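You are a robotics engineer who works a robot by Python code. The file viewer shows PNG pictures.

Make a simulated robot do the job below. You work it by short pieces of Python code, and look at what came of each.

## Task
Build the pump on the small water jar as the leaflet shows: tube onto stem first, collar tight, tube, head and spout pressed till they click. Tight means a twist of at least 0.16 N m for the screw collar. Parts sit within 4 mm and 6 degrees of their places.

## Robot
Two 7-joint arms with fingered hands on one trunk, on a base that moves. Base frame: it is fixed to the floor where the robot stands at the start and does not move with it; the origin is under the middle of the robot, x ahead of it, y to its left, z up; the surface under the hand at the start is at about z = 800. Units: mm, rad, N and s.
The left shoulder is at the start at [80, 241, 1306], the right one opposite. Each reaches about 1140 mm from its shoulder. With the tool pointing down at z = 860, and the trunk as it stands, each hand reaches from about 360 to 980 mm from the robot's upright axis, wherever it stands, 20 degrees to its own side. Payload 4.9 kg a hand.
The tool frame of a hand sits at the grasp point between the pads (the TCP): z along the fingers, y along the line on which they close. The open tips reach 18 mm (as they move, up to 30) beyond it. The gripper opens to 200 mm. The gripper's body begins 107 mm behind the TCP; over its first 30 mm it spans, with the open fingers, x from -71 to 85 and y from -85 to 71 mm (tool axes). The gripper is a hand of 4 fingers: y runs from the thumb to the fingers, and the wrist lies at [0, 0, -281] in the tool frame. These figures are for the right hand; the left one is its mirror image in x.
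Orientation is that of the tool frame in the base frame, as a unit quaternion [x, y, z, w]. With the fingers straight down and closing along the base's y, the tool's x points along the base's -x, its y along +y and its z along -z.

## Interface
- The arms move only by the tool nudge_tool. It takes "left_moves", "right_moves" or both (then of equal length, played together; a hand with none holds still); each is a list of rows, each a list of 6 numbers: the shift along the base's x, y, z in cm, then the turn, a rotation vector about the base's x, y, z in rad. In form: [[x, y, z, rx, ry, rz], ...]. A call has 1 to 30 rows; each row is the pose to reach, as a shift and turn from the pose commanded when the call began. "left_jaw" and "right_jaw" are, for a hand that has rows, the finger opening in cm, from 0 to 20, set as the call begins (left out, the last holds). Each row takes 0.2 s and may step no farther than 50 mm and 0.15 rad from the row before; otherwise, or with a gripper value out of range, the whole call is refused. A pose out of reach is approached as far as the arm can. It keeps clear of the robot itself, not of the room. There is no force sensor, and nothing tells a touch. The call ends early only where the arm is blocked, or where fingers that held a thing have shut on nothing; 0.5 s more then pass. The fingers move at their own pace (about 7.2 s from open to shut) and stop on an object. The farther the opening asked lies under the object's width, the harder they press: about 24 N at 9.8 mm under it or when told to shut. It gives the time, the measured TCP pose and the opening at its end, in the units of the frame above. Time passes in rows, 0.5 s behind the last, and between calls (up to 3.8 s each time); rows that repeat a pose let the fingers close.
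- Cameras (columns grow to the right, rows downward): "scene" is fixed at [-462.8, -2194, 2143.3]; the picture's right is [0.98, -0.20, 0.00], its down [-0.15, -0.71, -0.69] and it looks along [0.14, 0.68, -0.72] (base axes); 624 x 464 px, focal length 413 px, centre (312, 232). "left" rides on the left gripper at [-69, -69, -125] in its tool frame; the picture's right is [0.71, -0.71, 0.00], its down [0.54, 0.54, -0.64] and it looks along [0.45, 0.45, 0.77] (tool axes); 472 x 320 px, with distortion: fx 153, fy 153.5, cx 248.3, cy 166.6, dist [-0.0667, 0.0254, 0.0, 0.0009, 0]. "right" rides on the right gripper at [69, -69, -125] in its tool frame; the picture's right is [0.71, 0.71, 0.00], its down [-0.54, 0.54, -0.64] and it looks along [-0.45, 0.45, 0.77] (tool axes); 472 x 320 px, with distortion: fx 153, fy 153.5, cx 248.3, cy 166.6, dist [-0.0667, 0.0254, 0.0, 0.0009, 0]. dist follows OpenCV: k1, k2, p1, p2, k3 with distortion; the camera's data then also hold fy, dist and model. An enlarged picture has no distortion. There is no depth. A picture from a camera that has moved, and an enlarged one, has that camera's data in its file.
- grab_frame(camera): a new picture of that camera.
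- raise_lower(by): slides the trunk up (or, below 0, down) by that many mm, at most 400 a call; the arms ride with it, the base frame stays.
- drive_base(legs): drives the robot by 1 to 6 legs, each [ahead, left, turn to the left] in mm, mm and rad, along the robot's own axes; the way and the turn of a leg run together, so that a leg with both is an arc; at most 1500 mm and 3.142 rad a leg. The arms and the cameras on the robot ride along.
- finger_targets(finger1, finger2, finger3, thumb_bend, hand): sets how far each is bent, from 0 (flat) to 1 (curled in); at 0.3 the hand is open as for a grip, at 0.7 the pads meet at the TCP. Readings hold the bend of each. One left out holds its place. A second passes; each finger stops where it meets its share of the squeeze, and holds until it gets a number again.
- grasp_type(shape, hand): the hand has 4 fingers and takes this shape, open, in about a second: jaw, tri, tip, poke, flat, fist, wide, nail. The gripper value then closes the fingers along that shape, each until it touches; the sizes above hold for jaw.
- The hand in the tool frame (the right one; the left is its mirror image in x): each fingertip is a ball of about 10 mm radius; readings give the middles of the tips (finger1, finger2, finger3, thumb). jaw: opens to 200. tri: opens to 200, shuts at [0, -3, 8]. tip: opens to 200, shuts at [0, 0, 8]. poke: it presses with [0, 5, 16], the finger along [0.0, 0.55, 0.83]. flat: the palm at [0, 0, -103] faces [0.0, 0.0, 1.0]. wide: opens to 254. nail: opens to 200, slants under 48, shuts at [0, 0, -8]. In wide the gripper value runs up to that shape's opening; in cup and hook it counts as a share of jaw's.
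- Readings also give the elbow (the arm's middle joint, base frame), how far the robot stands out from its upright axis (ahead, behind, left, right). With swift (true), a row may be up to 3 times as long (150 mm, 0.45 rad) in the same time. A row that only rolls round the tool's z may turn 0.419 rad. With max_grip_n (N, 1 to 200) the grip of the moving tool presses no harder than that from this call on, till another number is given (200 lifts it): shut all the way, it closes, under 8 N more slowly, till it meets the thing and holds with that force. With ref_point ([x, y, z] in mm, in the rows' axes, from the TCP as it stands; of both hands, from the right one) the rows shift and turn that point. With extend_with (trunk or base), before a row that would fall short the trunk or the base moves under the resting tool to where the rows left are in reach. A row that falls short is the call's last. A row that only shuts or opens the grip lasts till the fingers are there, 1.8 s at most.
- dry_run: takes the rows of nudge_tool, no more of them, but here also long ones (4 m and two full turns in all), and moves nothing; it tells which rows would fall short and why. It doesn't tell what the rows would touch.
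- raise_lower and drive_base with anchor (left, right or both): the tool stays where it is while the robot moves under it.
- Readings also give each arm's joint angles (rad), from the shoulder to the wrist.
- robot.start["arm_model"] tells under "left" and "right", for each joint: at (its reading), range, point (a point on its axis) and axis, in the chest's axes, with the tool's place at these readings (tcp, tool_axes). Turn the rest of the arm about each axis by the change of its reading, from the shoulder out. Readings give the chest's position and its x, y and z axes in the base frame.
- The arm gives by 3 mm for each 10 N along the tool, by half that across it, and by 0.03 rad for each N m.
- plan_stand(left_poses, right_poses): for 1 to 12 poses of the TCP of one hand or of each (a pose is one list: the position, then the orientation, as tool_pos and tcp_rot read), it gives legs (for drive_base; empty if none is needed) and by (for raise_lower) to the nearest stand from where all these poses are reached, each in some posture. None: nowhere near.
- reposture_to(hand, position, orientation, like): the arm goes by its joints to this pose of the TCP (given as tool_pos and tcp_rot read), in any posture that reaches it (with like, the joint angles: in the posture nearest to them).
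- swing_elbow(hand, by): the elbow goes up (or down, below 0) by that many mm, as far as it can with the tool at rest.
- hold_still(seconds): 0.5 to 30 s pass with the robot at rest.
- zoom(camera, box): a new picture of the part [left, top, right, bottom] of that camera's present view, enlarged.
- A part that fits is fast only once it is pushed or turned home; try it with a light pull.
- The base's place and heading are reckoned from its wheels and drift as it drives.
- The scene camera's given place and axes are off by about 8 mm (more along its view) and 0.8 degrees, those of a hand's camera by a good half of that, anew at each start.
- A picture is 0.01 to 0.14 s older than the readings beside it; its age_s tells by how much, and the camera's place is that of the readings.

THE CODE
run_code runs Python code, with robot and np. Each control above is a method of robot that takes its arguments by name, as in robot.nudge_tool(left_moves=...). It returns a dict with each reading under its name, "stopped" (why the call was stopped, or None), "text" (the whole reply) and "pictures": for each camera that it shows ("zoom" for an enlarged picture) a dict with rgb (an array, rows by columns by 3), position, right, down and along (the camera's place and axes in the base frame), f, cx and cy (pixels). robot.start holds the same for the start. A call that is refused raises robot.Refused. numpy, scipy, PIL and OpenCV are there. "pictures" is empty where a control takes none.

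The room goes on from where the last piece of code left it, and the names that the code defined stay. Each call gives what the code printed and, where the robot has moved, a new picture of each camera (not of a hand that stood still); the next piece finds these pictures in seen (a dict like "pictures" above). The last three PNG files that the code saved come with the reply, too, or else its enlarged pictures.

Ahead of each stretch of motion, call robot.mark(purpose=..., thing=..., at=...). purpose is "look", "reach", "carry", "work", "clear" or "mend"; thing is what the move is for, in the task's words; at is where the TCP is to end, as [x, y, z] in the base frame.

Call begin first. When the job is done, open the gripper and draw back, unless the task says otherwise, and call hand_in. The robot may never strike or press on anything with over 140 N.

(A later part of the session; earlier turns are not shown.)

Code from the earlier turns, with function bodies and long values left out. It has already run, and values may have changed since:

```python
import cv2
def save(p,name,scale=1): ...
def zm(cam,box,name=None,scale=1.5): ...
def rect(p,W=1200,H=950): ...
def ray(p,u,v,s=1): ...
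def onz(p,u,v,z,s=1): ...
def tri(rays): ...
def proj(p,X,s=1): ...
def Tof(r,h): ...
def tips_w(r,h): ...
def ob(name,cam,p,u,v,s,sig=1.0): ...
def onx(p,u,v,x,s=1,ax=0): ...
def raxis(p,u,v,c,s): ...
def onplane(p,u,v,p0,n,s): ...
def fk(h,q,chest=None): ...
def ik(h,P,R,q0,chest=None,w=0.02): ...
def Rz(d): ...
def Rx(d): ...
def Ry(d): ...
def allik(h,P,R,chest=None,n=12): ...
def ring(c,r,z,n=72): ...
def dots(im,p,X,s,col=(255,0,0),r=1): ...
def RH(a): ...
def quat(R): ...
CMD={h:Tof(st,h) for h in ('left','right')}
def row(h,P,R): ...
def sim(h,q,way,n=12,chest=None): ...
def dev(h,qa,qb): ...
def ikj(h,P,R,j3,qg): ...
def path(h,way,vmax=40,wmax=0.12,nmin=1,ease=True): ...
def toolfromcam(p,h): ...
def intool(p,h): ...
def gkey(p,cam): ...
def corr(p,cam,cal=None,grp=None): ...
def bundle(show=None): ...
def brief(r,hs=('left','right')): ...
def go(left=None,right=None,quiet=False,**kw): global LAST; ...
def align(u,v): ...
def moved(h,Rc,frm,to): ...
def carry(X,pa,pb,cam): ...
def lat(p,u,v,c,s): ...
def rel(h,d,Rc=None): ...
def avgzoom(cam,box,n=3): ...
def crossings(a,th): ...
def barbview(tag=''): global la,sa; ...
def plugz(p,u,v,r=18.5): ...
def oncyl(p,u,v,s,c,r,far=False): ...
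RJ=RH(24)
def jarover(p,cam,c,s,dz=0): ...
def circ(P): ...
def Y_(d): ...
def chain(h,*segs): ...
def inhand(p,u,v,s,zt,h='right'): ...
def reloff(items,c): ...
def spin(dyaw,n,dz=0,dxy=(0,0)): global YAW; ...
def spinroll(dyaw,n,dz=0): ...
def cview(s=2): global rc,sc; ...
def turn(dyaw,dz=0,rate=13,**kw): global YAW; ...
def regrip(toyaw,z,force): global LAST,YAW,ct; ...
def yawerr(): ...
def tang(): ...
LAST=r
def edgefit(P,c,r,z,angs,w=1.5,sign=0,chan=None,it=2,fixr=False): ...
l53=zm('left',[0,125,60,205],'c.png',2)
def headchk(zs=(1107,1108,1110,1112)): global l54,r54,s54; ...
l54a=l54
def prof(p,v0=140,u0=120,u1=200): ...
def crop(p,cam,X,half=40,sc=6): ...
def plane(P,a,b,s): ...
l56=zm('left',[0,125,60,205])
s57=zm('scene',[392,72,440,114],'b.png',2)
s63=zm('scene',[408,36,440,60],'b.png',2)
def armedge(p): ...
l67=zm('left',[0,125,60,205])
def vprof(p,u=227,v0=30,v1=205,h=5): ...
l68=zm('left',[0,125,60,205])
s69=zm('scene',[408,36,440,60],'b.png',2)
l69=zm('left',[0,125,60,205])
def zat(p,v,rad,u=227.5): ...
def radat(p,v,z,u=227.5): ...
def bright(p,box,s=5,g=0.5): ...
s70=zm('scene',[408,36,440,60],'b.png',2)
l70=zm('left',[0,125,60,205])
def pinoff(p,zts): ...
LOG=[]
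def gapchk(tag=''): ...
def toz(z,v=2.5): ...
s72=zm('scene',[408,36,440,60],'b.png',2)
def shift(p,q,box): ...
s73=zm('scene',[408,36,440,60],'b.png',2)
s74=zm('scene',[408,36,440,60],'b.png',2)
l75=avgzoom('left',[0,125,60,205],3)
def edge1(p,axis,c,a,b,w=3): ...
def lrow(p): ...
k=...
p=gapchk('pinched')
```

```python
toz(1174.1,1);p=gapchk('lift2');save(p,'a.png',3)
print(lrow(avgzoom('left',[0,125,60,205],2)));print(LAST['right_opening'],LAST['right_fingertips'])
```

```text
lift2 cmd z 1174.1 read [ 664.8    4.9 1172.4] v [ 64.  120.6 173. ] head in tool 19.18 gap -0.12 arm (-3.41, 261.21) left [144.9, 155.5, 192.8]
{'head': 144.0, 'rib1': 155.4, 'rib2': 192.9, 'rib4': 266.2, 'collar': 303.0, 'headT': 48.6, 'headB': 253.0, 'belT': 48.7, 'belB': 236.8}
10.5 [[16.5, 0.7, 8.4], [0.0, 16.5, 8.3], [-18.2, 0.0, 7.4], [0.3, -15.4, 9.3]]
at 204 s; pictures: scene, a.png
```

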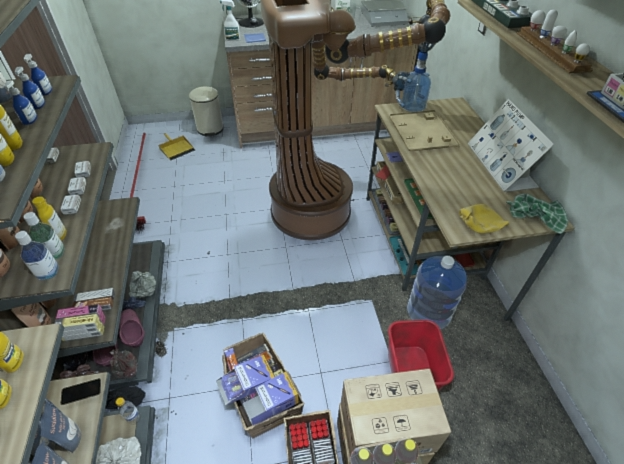

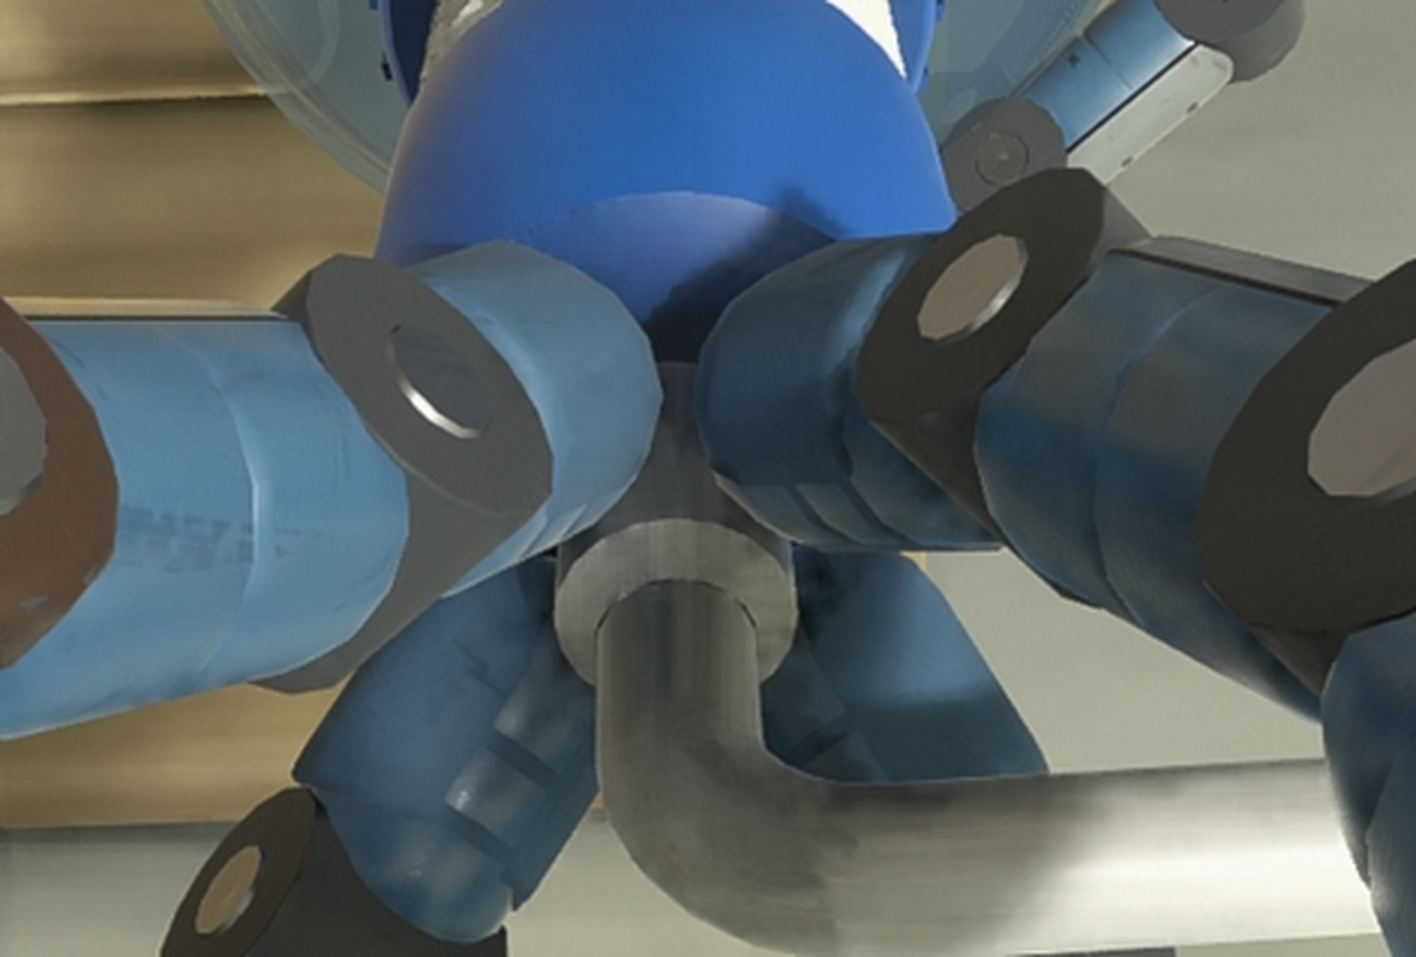

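```python
s76=avgzoom('scene',[408,36,440,60],3);save(s76,'b.png',2)
l76=avgzoom('left',[0,125,60,205],2);save(l76,'c.png',2)
def shiftg(p,q,box):
    def f(x):
        a=x.get('f32',x['rgb']).astype(np.float32)[box[1]:box[3],box[0]:box[2]];return cv2.GaussianBlur(a[...,0]+a[...,1],(0,0),1)
    W=np.eye(2,3,dtype=np.float32)
    cc,W=cv2.findTransformECC(f(p),f(q),W,cv2.MOTION_TRANSLATION,(3,100,1e-6));return np.round(W[:,2],2)
for nme,q in [('s63',s63),('s69',s69),('s70',s70),('s72 press',s72),('s73 pull',s73),('s76 now',s76)]:
    print(nme,'head bottom v',edge1(q,'v',300,424,440,10),'head right u',edge1(q,'u',380,360,378,10),'head left u',edge1(q,'u',370,208,224,10),'rib v',edge1(q,'v',285,452,463,10),'bel right u',edge1(q,'u',436,345,358,2),'bel left u',edge1(q,'u',446,198,212,2),'top edge',edge1(q,'v',310,312,330,5))
q=s74;print('s74',edge1(q,'v',300,424,440,10),edge1(q,'u',380,360,378,10),edge1(q,'u',370,208,224,10),edge1(q,'v',285,452,463,10),edge1(q,'u',436,345,358,2),edge1(q,'u',446,198,212,2),edge1(q,'v',310,312,330,5))
brief(LAST)
```

```text
s63 head bottom v 434.9 head right u 367.4 head left u 216.1 rib v 461.1 bel right u 351.8 bel left u 206.7 top edge 322.6
s69 head bottom v 434.5 head right u 367.3 head left u 216.0 rib v 461.1 bel right u 351.7 bel left u 206.9 top edge 322.5
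s70 head bottom v 434.6 head right u 367.3 head left u 216.1 rib v 461.1 bel right u 351.9 bel left u 207.3 top edge 322.7
s72 press head bottom v 437.3 head right u 370.8 head left u 219.9 rib v 458.5 bel right u 355.5 bel left u 210.2 top edge 323.3
s73 pull head bottom v 433.7 head right u 366.0 head left u 215.3 rib v 461.0 bel right u 350.3 bel left u 205.9 top edge 319.9
s76 now head bottom v 432.7 head right u 370.8 head left u 219.9 rib v 459.8 bel right u 352.1 bel left u 208.1 top edge 319.8
s74 434.4 367.4 216.2 461.1 351.8 207.5 322.2
t 204.5 stopped None
left cmd [663.7   8.7 912. ] read err [-1.   0.4  3.4] rot [0.71 0.75 0.03] open 198.3 tips [[-106.2, -0.7, 8.9], [0.2, 104.2, 9.5], [113.8, 5.8, 3.7], [0.2, -118.9, 0.9]] q [1.372, 0.421, -1.684, 1.789, 1.813, -0.775, -0.546] elbow [156.4, 407.0, 896.4]
   cam err [-1.14  0.69  2.77] rot [0.7  0.71 0.07]
right cmd [ 666.      2.95 1174.1 ] read err [-1.2   1.95 -1.7 ] rot [-0.09  0.18 -0.04] open 10.5 tips [[16.5, 0.7, 8.4], [0.0, 16.5, 8.3], [-18.2, 0.0, 7.4], [0.3, -15.4, 9.3]] q [0.415, 1.808, -1.475, 1.649, 1.819, -1.634, 0.55] elbow [493.6, -379.6, 1414.9]
   cam err [-3.32  0.39 -0.29] rot [0.   0.23 0.02]
at 204 s; pictures: b.png, c.png
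```

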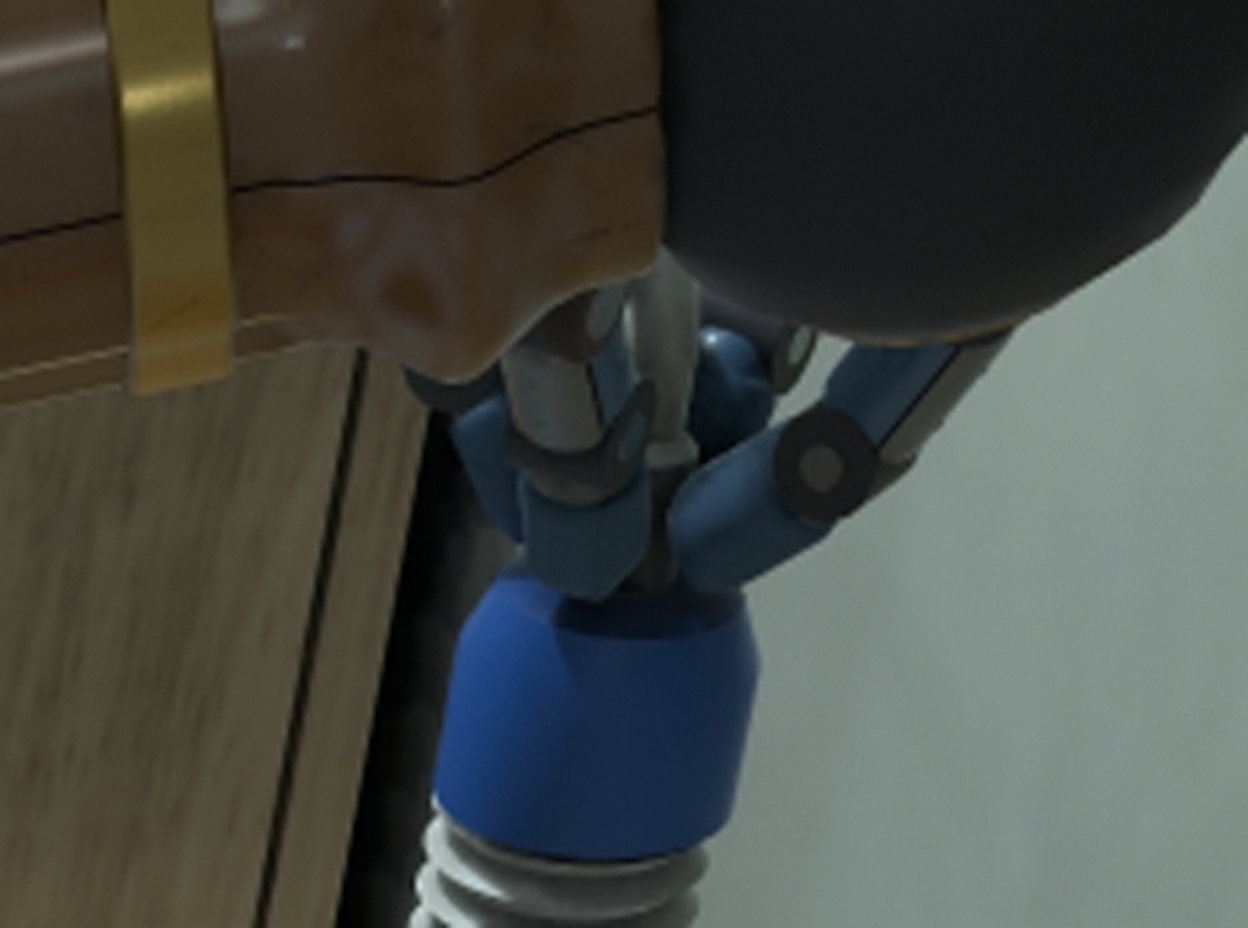

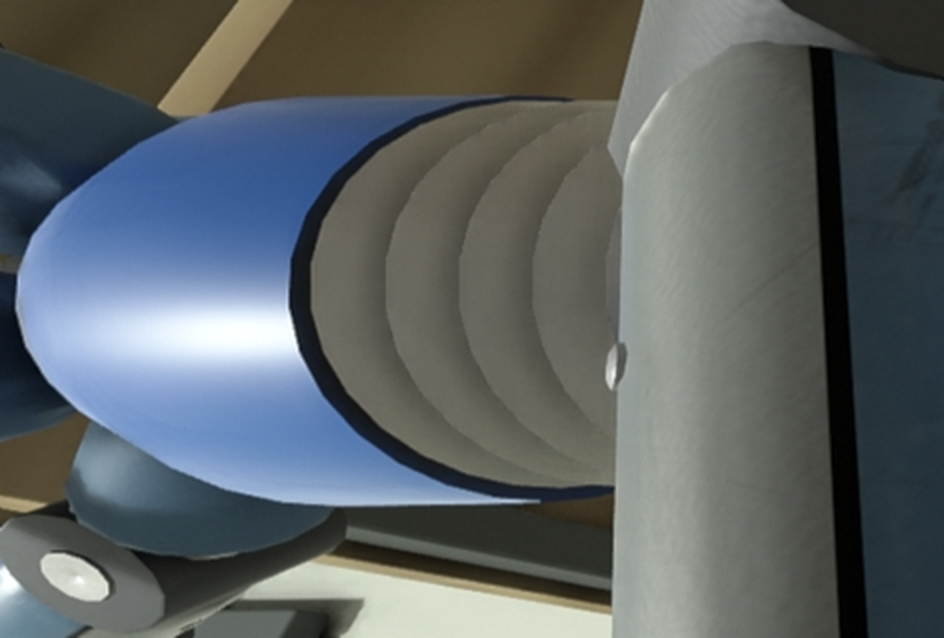

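```python
s77=avgzoom('scene',[392,72,440,114],2)
print('tube end',shiftg(s57,s77,(265,320,320,365)),'tube top',shiftg(s57,s77,(320,8,375,50)))
toz(1176.1,1);p=gapchk('lift4');save(p,'a.png',3)
l78=avgzoom('left',[0,125,60,205],2);save(l78,'c.png',2);print(lrow(l78));print(LAST['right_opening'],LAST['right_fingertips'])
def srow(q): print('head bottom v',edge1(q,'v',300,418,440,10),'head right u',edge1(q,'u',380,360,378,10),'head left u',edge1(q,'u',370,208,224,10),'rib v',edge1(q,'v',285,452,465,10),'bel right u',edge1(q,'u',436,345,358,2),'bel left u',edge1(q,'u',446,198,212,2),'top edge',edge1(q,'v',310,306,330,5))
s78=avgzoom('scene',[408,36,440,60],3);save(s78,'b.png',2);srow(s74);srow(s76);srow(s78)
s79=avgzoom('scene',[392,72,440,114],2)
print('tube end',shiftg(s57,s79,(265,320,320,365)),'tube top',shiftg(s57,s79,(320,8,375,50)))
```

```text
tube end [ 2.15 -0.09] tube top [ 0.73 -0.53]
lift4 cmd z 1176.1 read [ 665.2    5.4 1173. ] v [ 62.9 119.6 171.7] head in tool 19.7 gap -0.05 arm (-3.28, 259.78) left [144.5, 155.4, 192.7]
{'head': 144.0, 'rib1': 155.4, 'rib2': 192.7, 'rib4': 266.2, 'collar': 303.0, 'headT': 49.1, 'headB': 253.3, 'belT': 48.5, 'belB': 237.0}
10.4 [[16.5, 0.7, 8.4], [0.0, 16.5, 8.3], [-18.2, 0.0, 7.4], [0.3, -15.4, 9.3]]
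head bottom v 434.4 head right u 367.4 head left u 216.2 rib v 461.3 bel right u 351.8 bel left u 207.5 top edge 322.2
head bottom v 432.7 head right u 370.8 head left u 219.9 rib v 459.8 bel right u 352.1 bel left u 208.1 top edge 319.8
head bottom v 431.6 head right u 370.0 head left u 218.9 rib v 458.6 bel right u 351.0 bel left u 208.0 top edge 317.6
tube end [ 2.27 -0.42] tube top [ 0.56 -1.43]
at 205 s; pictures: scene, a.png, c.png, b.png
```

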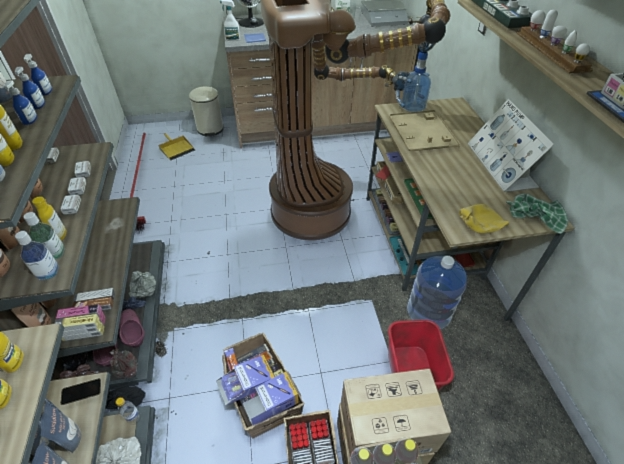

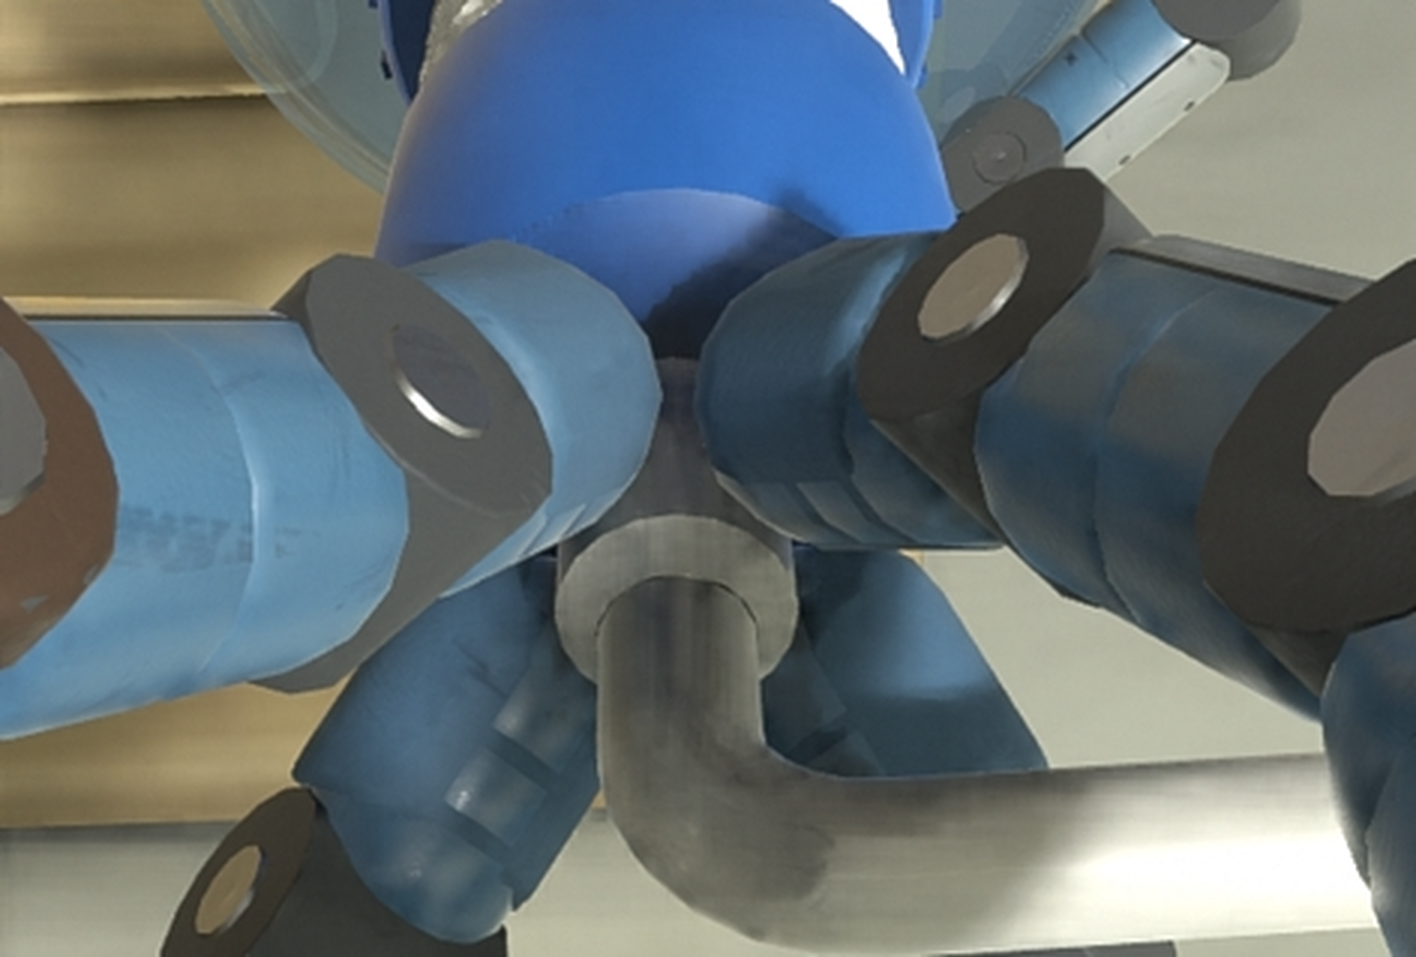

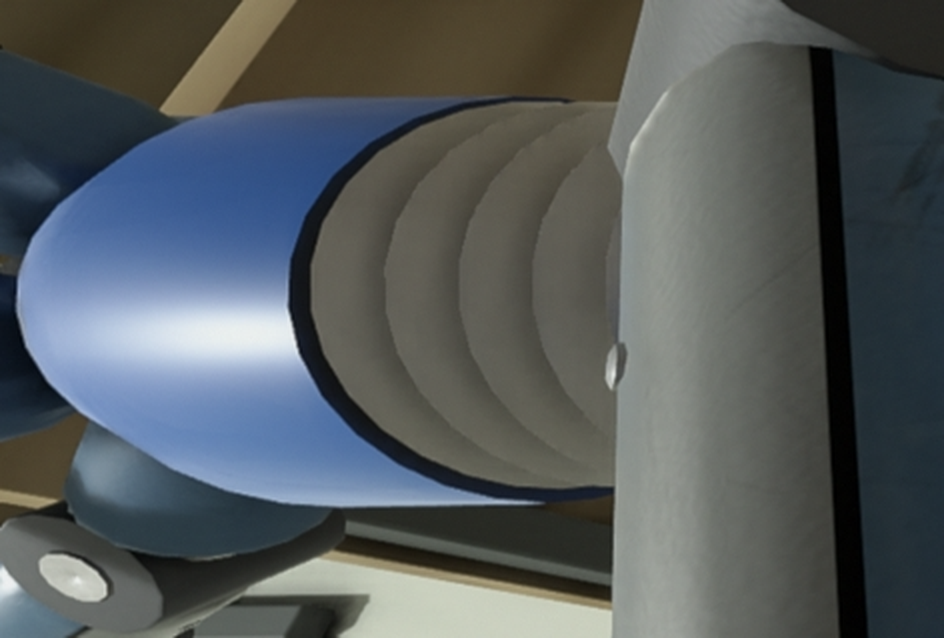

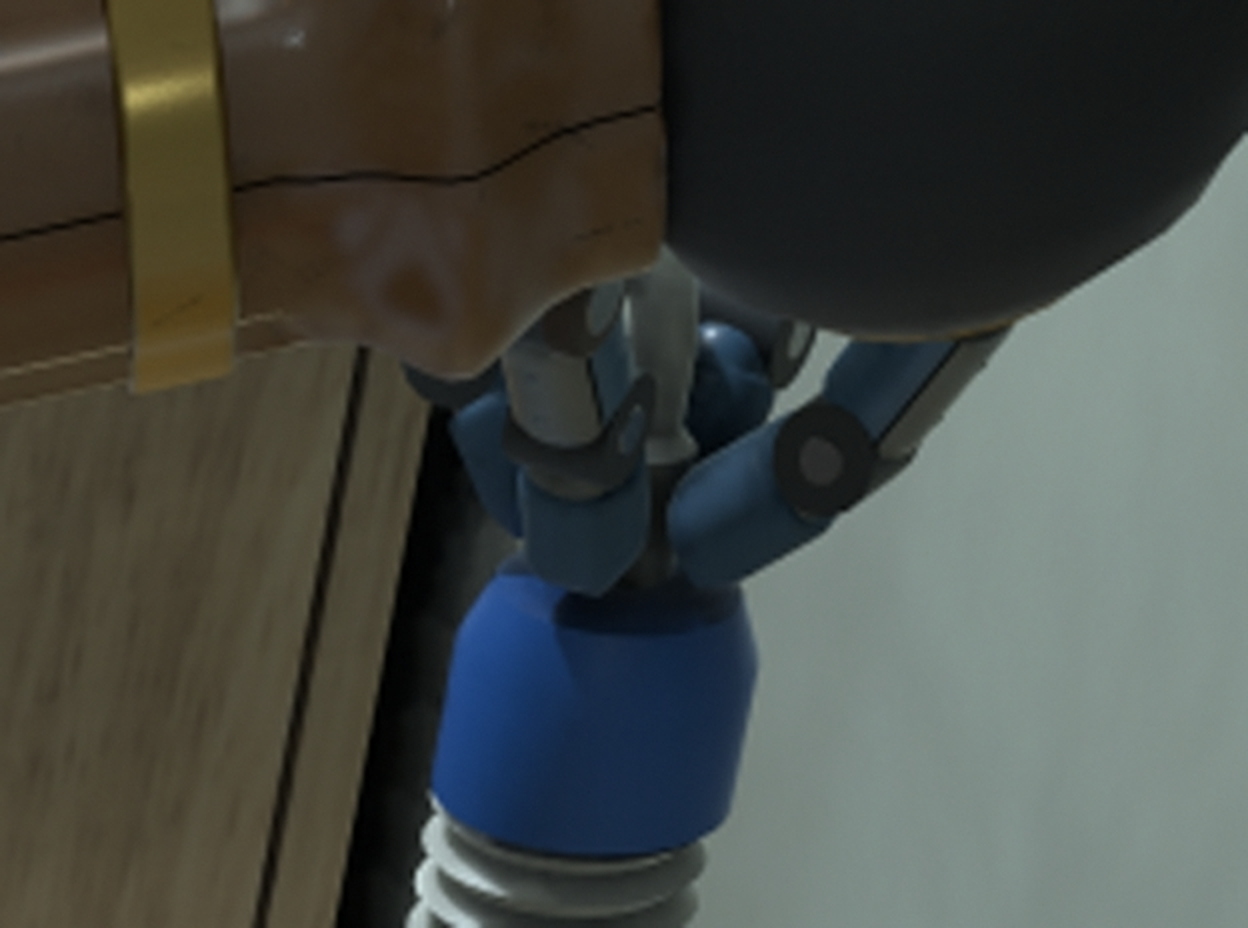

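```python
robot.mark(purpose="clear",thing="spout",at=[520,-400,1200])
r=go(right=[CMD['right']],right_jaw=4.8,max_grip_n=200,quiet=True)
p=gapchk('released');print(LAST['right_opening'])
assert LAST['right_opening']>42
r=go(right=path('right',[(np.array([666,2.9,1246]),Y_(-49.5))],vmax=22))
r80=zm('right',[190,70,350,178],'a.png',3)
s80=zm('scene',[396,28,452,70],'b.png',2)
```

```text
released cmd z 1176.1 read [ 664.     4.2 1174.9] v [ 59.9 121.1 186.3] head in tool 21.19 gap 2.1 arm (2.35, 256.33) left [147.4, 156.8, 193.7]
47.8
t 208.8 stopped None
right cmd [ 666.     2.9 1246. ] read err [-2.5  0.9 -1.1] rot [-0.15 -0.06 -0.04] open 47.8 tips [[34.0, 0.5, 7.5], [-0.4, 34.6, 9.8], [-33.6, 0.8, 8.6], [-0.1, -34.0, 7.9]] q [0.394, 1.89, -1.408, 1.576, 1.888, -1.724, 0.525] elbow [484.0, -365.8, 1451.3]
   cam err [-2.18  0.61 -0.38] rot [-0.19 -0.12 -0.07]
at 209 s; pictures: scene, right, a.png, b.png
```

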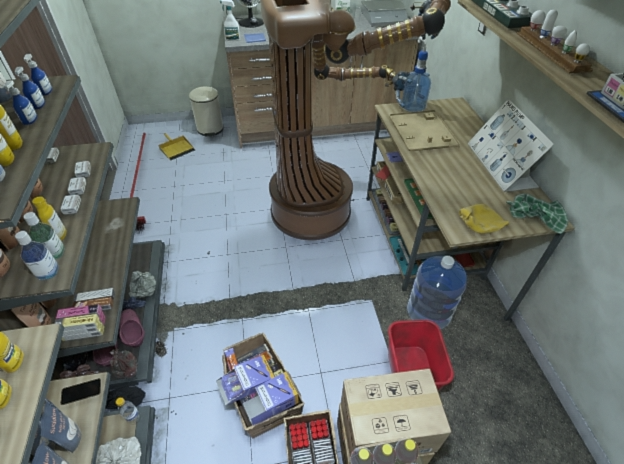

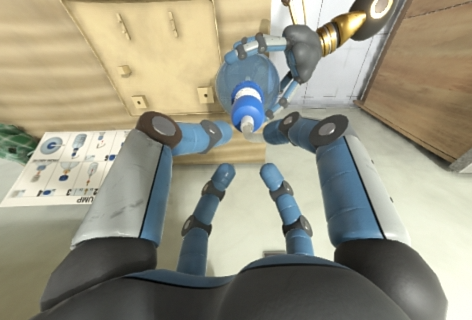

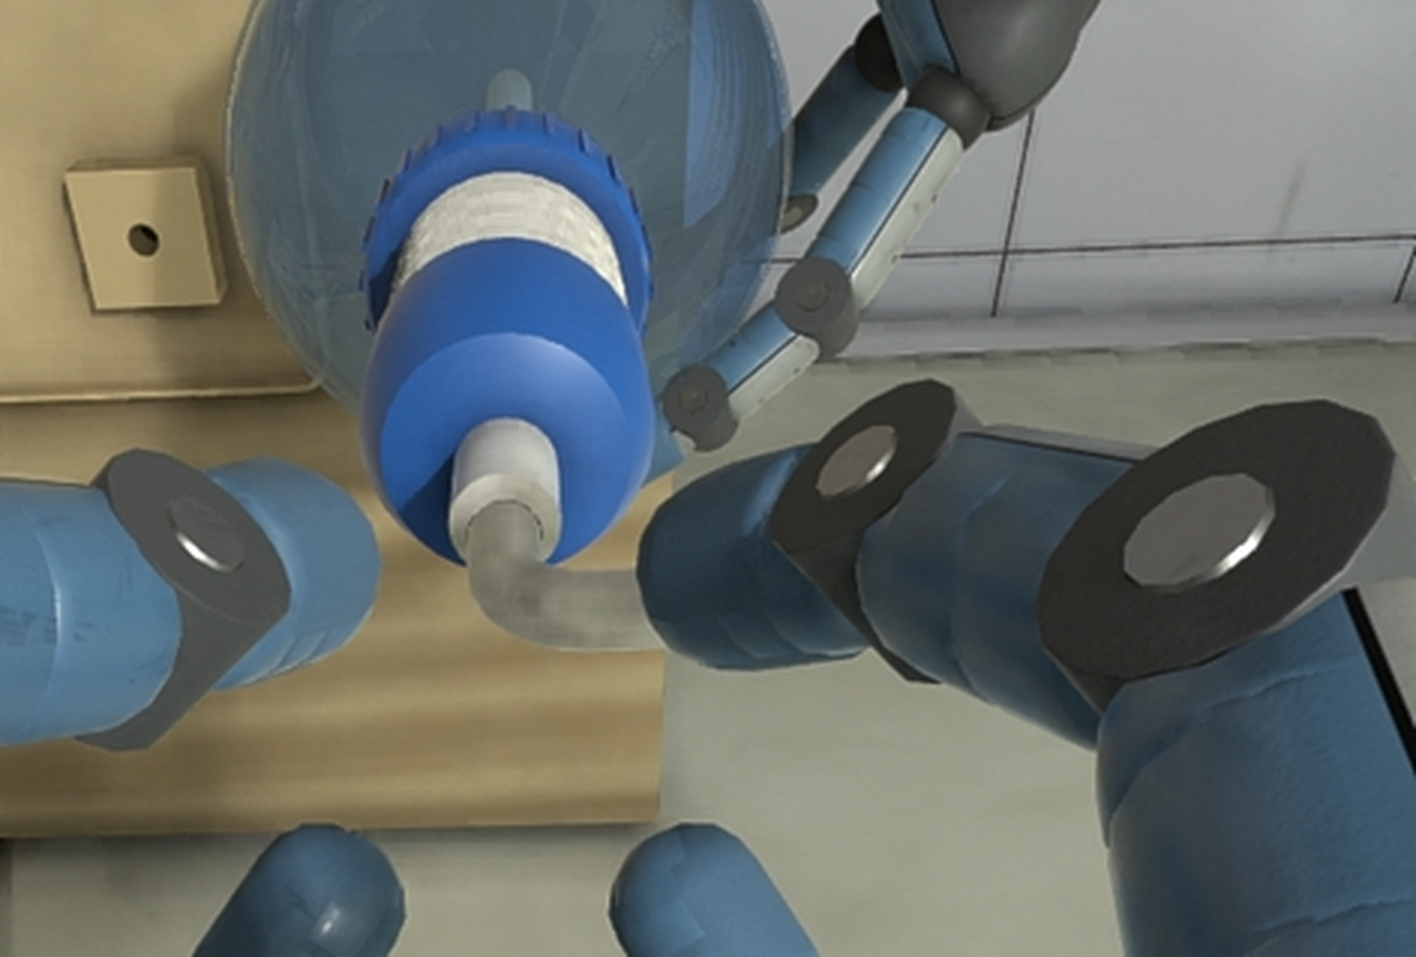

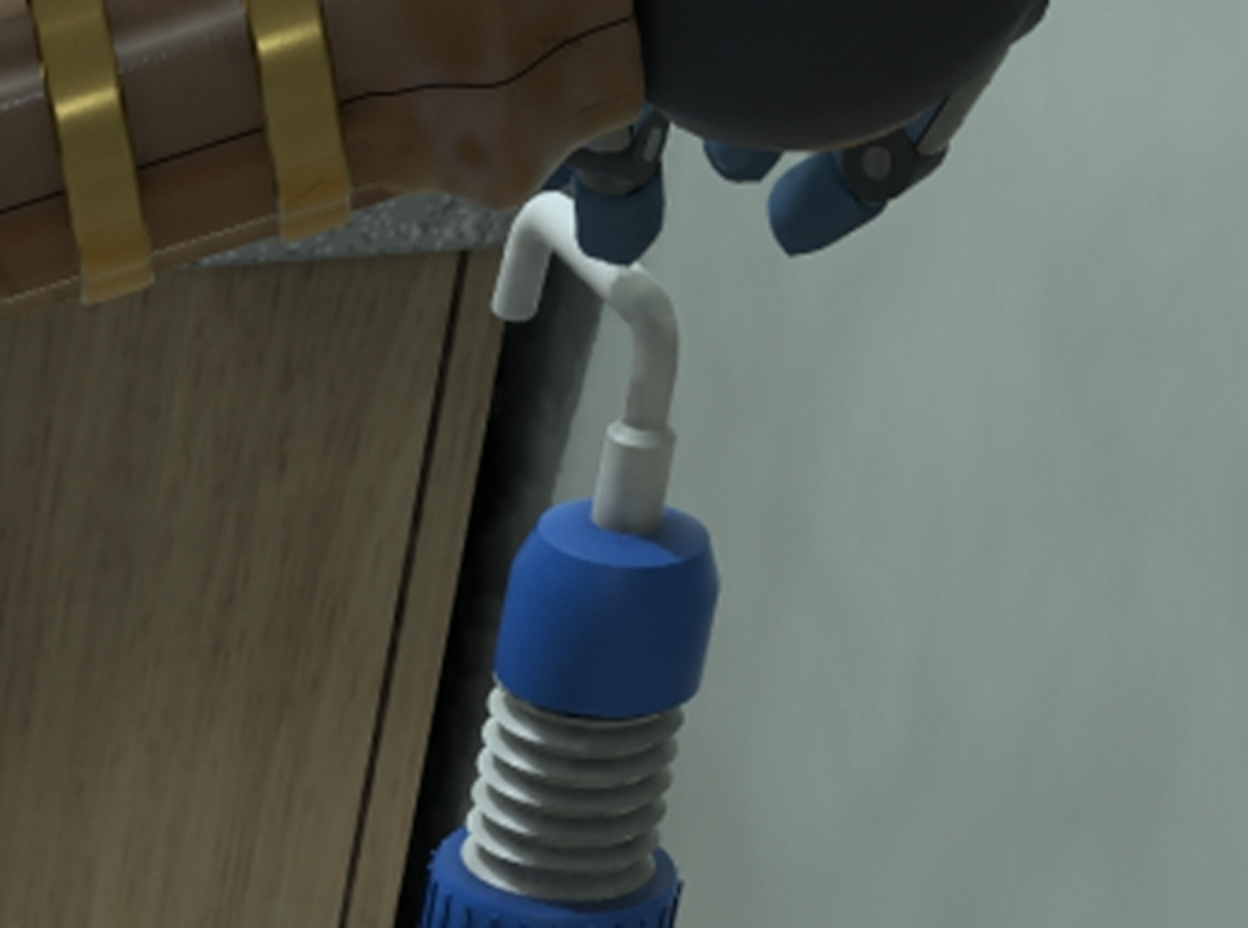

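```python
save(LOG[-1],'a.png',3);print(vprof(LOG[-1]))
r81=zm('right',[211,95,290,148],'b.png',3)
l81=avgzoom('left',[0,125,60,205],2);save(l81,'c.png',2);print(lrow(l81))
PS=corr(s80,'scene');P=corr(r80,'right')
bt,res=tri([ray(PS,642,436,2),ray(P,505,525,3)]);print('boss top',bt,res)
print('nozzle',oncyl(PS,514,310,2,np.r_[bt[:2],0],100.4,True))
```

```text
[(59.9, 49), (81.8, 5), (101.9, 5), (116.0, 47), (121.1, 6), (167.1, 17), (187.8, 48)]
{'head': 143.3, 'rib1': 147.5, 'rib2': 193.8, 'rib4': 267.9, 'collar': 303.8, 'headT': 48.7, 'headB': 252.3, 'belT': 48.5, 'belB': 236.6}
boss top [ 665.88    1.95 1171.81] [0.6, 0.6]
nozzle (86.3, 1163.8)
at 209 s; pictures: a.png, b.png, c.png
```

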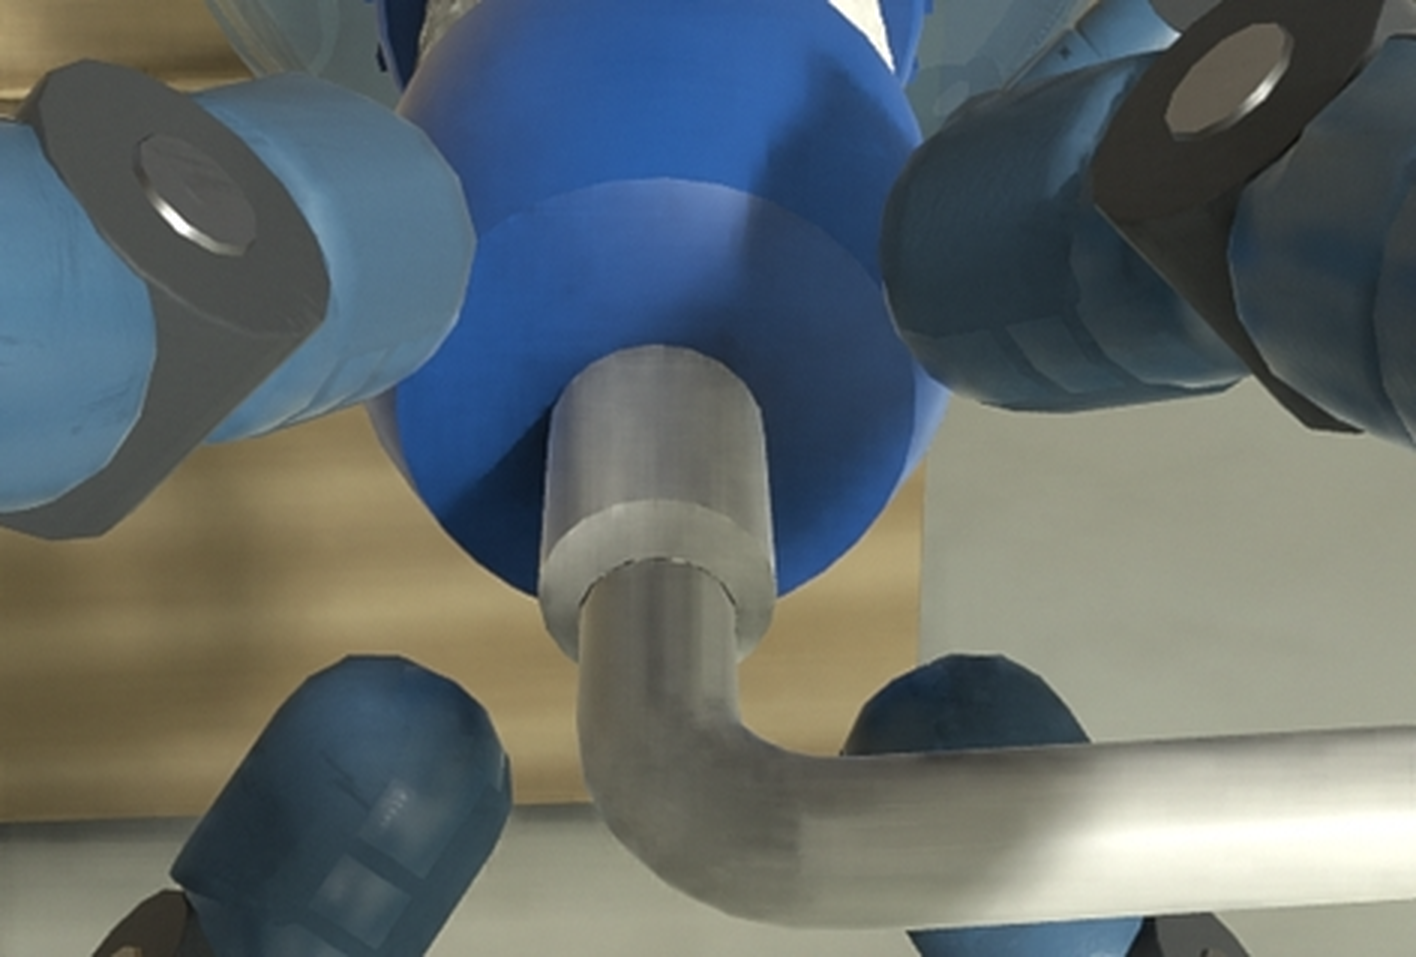

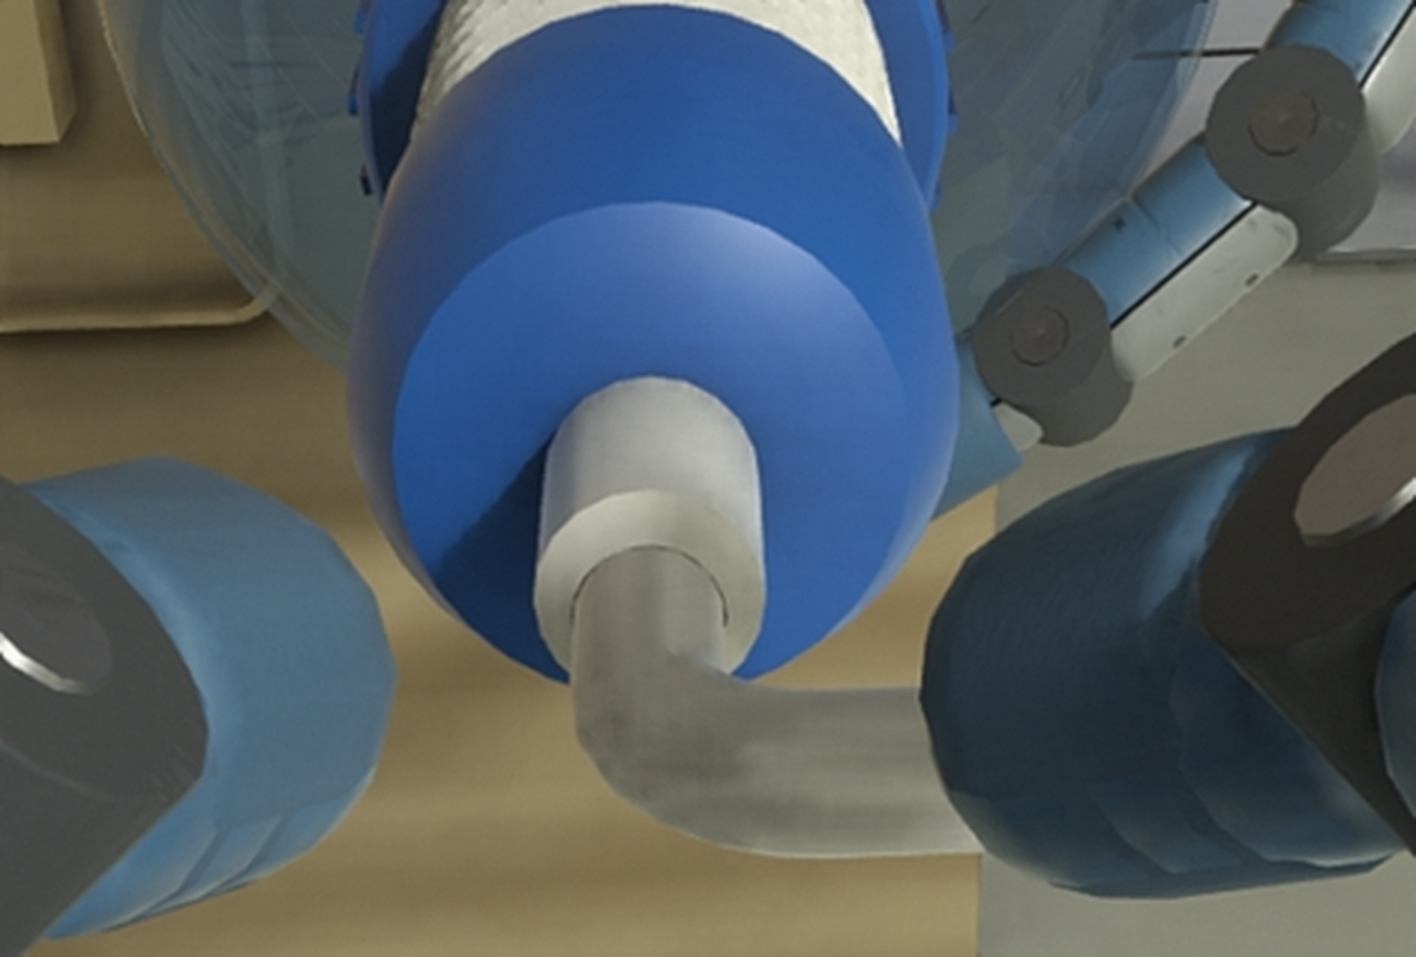

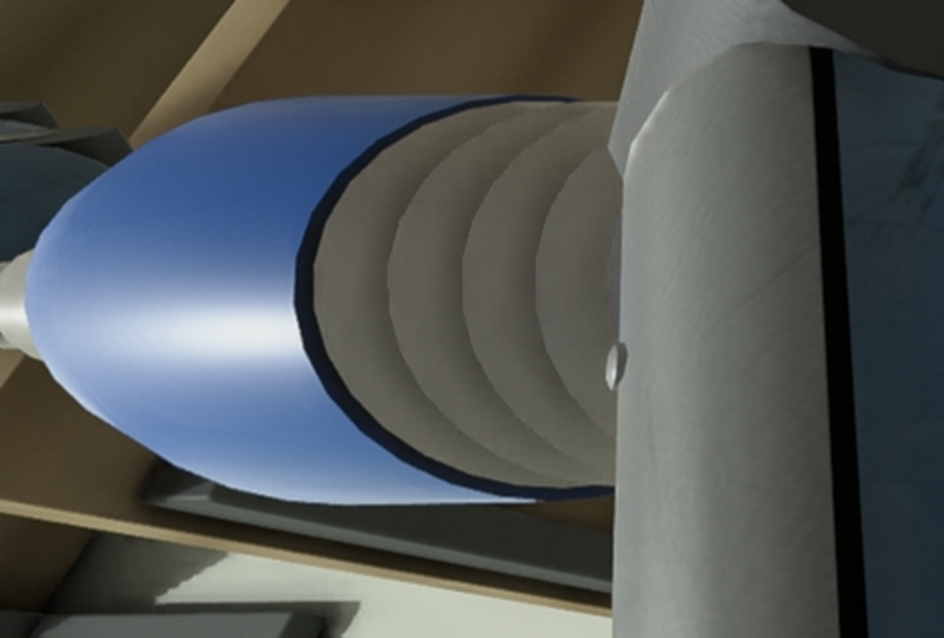

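```python
robot.mark(purpose="clear",thing="spout",at=[520,-400,1240])
r=go(right=path('right',[(np.array([520,-400,1240]),Y_(-25))],vmax=42))
sJ0=avgzoom('scene',[392,72,440,114],2);lJ0=robot.grab_frame(camera='left')['pictures']['left']
offJ=np.array([-1.3,7.5])
way=[(np.r_[np.array(c)+offJ,921],RJ) for c in [(690,7),(780,12),(852,-22),(886,-100),(904.4,-188)]]
d=robot.dry_run(left_moves=[[float(x) for x in row('left',*p)] for p in path('left',way,vmax=20)]);print(d['text'][:300])
robot.mark(purpose="carry",thing="small water jar",at=[903.1,-180.5,916])
r=go(left=path('left',[rel('left',[0,0,9])],vmax=3,ease=False))
sJ1=avgzoom('scene',[392,72,440,114],2);save(sJ1,'b.png',2)
print('jar shift',shiftg(sJ0,sJ1,(300,2,420,30)))
l82=avgzoom('left',[0,125,60,205],1);print(prof(l81,u0=100,u1=300),prof(l82,u0=100,u1=300))
```

```text
t 212.6 stopped None
right cmd [ 520. -400. 1240.] read err [-2.4  1.3  0.1] rot [0.14 0.09 0.04] open 47.9 tips [[34.0, 0.5, 7.5], [-0.4, 34.6, 9.8], [-33.6, 0.8, 8.6], [-0.1, -34.0, 7.9]] q [1.386, 1.848, -1.225, 2.077, 1.983, -1.723, -0.365] elbow [198.9, -651.8, 1440.6]
   cam err [-2.95  0.46  0.12] rot [0.02 0.06 0.03]
every row is in reach
left fingertips at the last pose, as now bent (base frame): [[839.0, -219.0, 995.0], [974.0, -160.0, 995.0], [983.0, -148.0, 844.0], [827.0, -216.0, 837.0]]
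t 213.7 stopped None
left cmd [663.7   8.7 921. ] read err [-0.5 -0.4  0.3] rot [ 0.11  0.1  -0.01] open 197.9 tips [[-105.0, -2.9, 8.5], [0.4, 103.0, 10.2], [115.4, 4.5, 3.9], [0.3, -119.6, 1.2]] q [1.368, 0.412, -1.67, 1.787, 1.826, -0.784, -0.562] elbow [155.9, 404.2, 893.3]
   cam err [-0.07 -0.21 -0.24] rot [ 0.1   0.08 -0.04]
jar shift [  0.58 -10.61]
[147.4, 156.9, 193.6, 231.2, 267.7] [152.8, 162.3, 199.3, 235.9, 272.9]
at 214 s; pictures: scene, right, left, b.png
```

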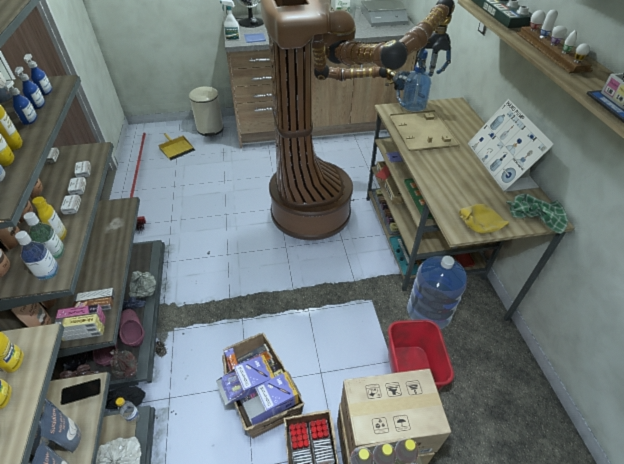

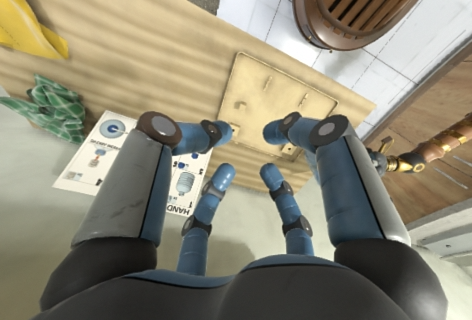

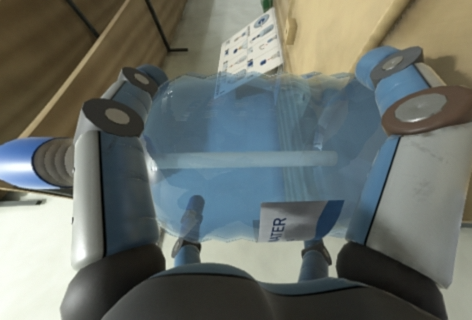

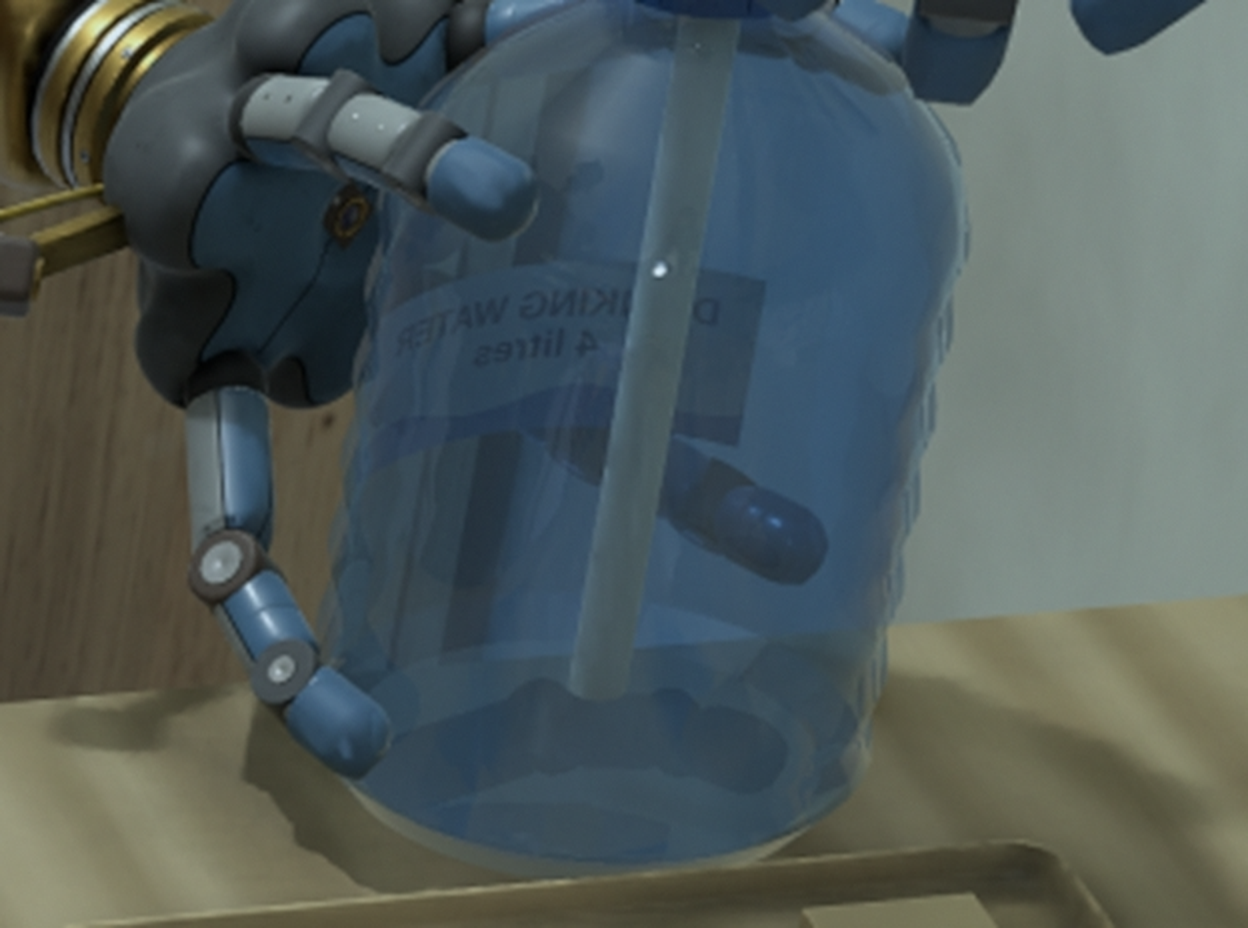

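```python
way=[(np.r_[np.array(c)+offJ,z],RJ) for c,z in [((690,7),921.5),((780,12),922),((822,-2),922.5),((854,-26),923),((886,-100),923),((904.4,-188),923)]]
r=go(left=path('left',way,vmax=18))
l83=avgzoom('left',[0,125,60,205],1);print(prof(l81,u0=100,u1=300),prof(l83,u0=100,u1=300))
s83=zm('scene',[425,45,505,135],'b.png',2)
r83=zm('right',[200,130,320,240],'a.png',3)
```

```text
t 218.8 stopped None
left cmd [ 903.1 -180.5  923. ] read err [0.2 1.9 0.9] rot [-0.09  0.14 -0.03] open 197.7 tips [[-105.0, -2.9, 8.5], [0.4, 103.0, 10.2], [115.4, 4.5, 3.9], [0.3, -119.6, 1.2]] q [0.134, 0.791, -0.89, 0.862, 2.321, -0.66, -0.986] elbow [419.6, 252.5, 1009.9]
   cam err [-0.19  1.82  0.4 ] rot [-0.01  0.17  0.09]
[147.4, 156.9, 193.6, 231.2, 267.7] [149.1, 158.6, 196.0, 232.7]
at 219 s; pictures: scene, left, b.png, a.png
```

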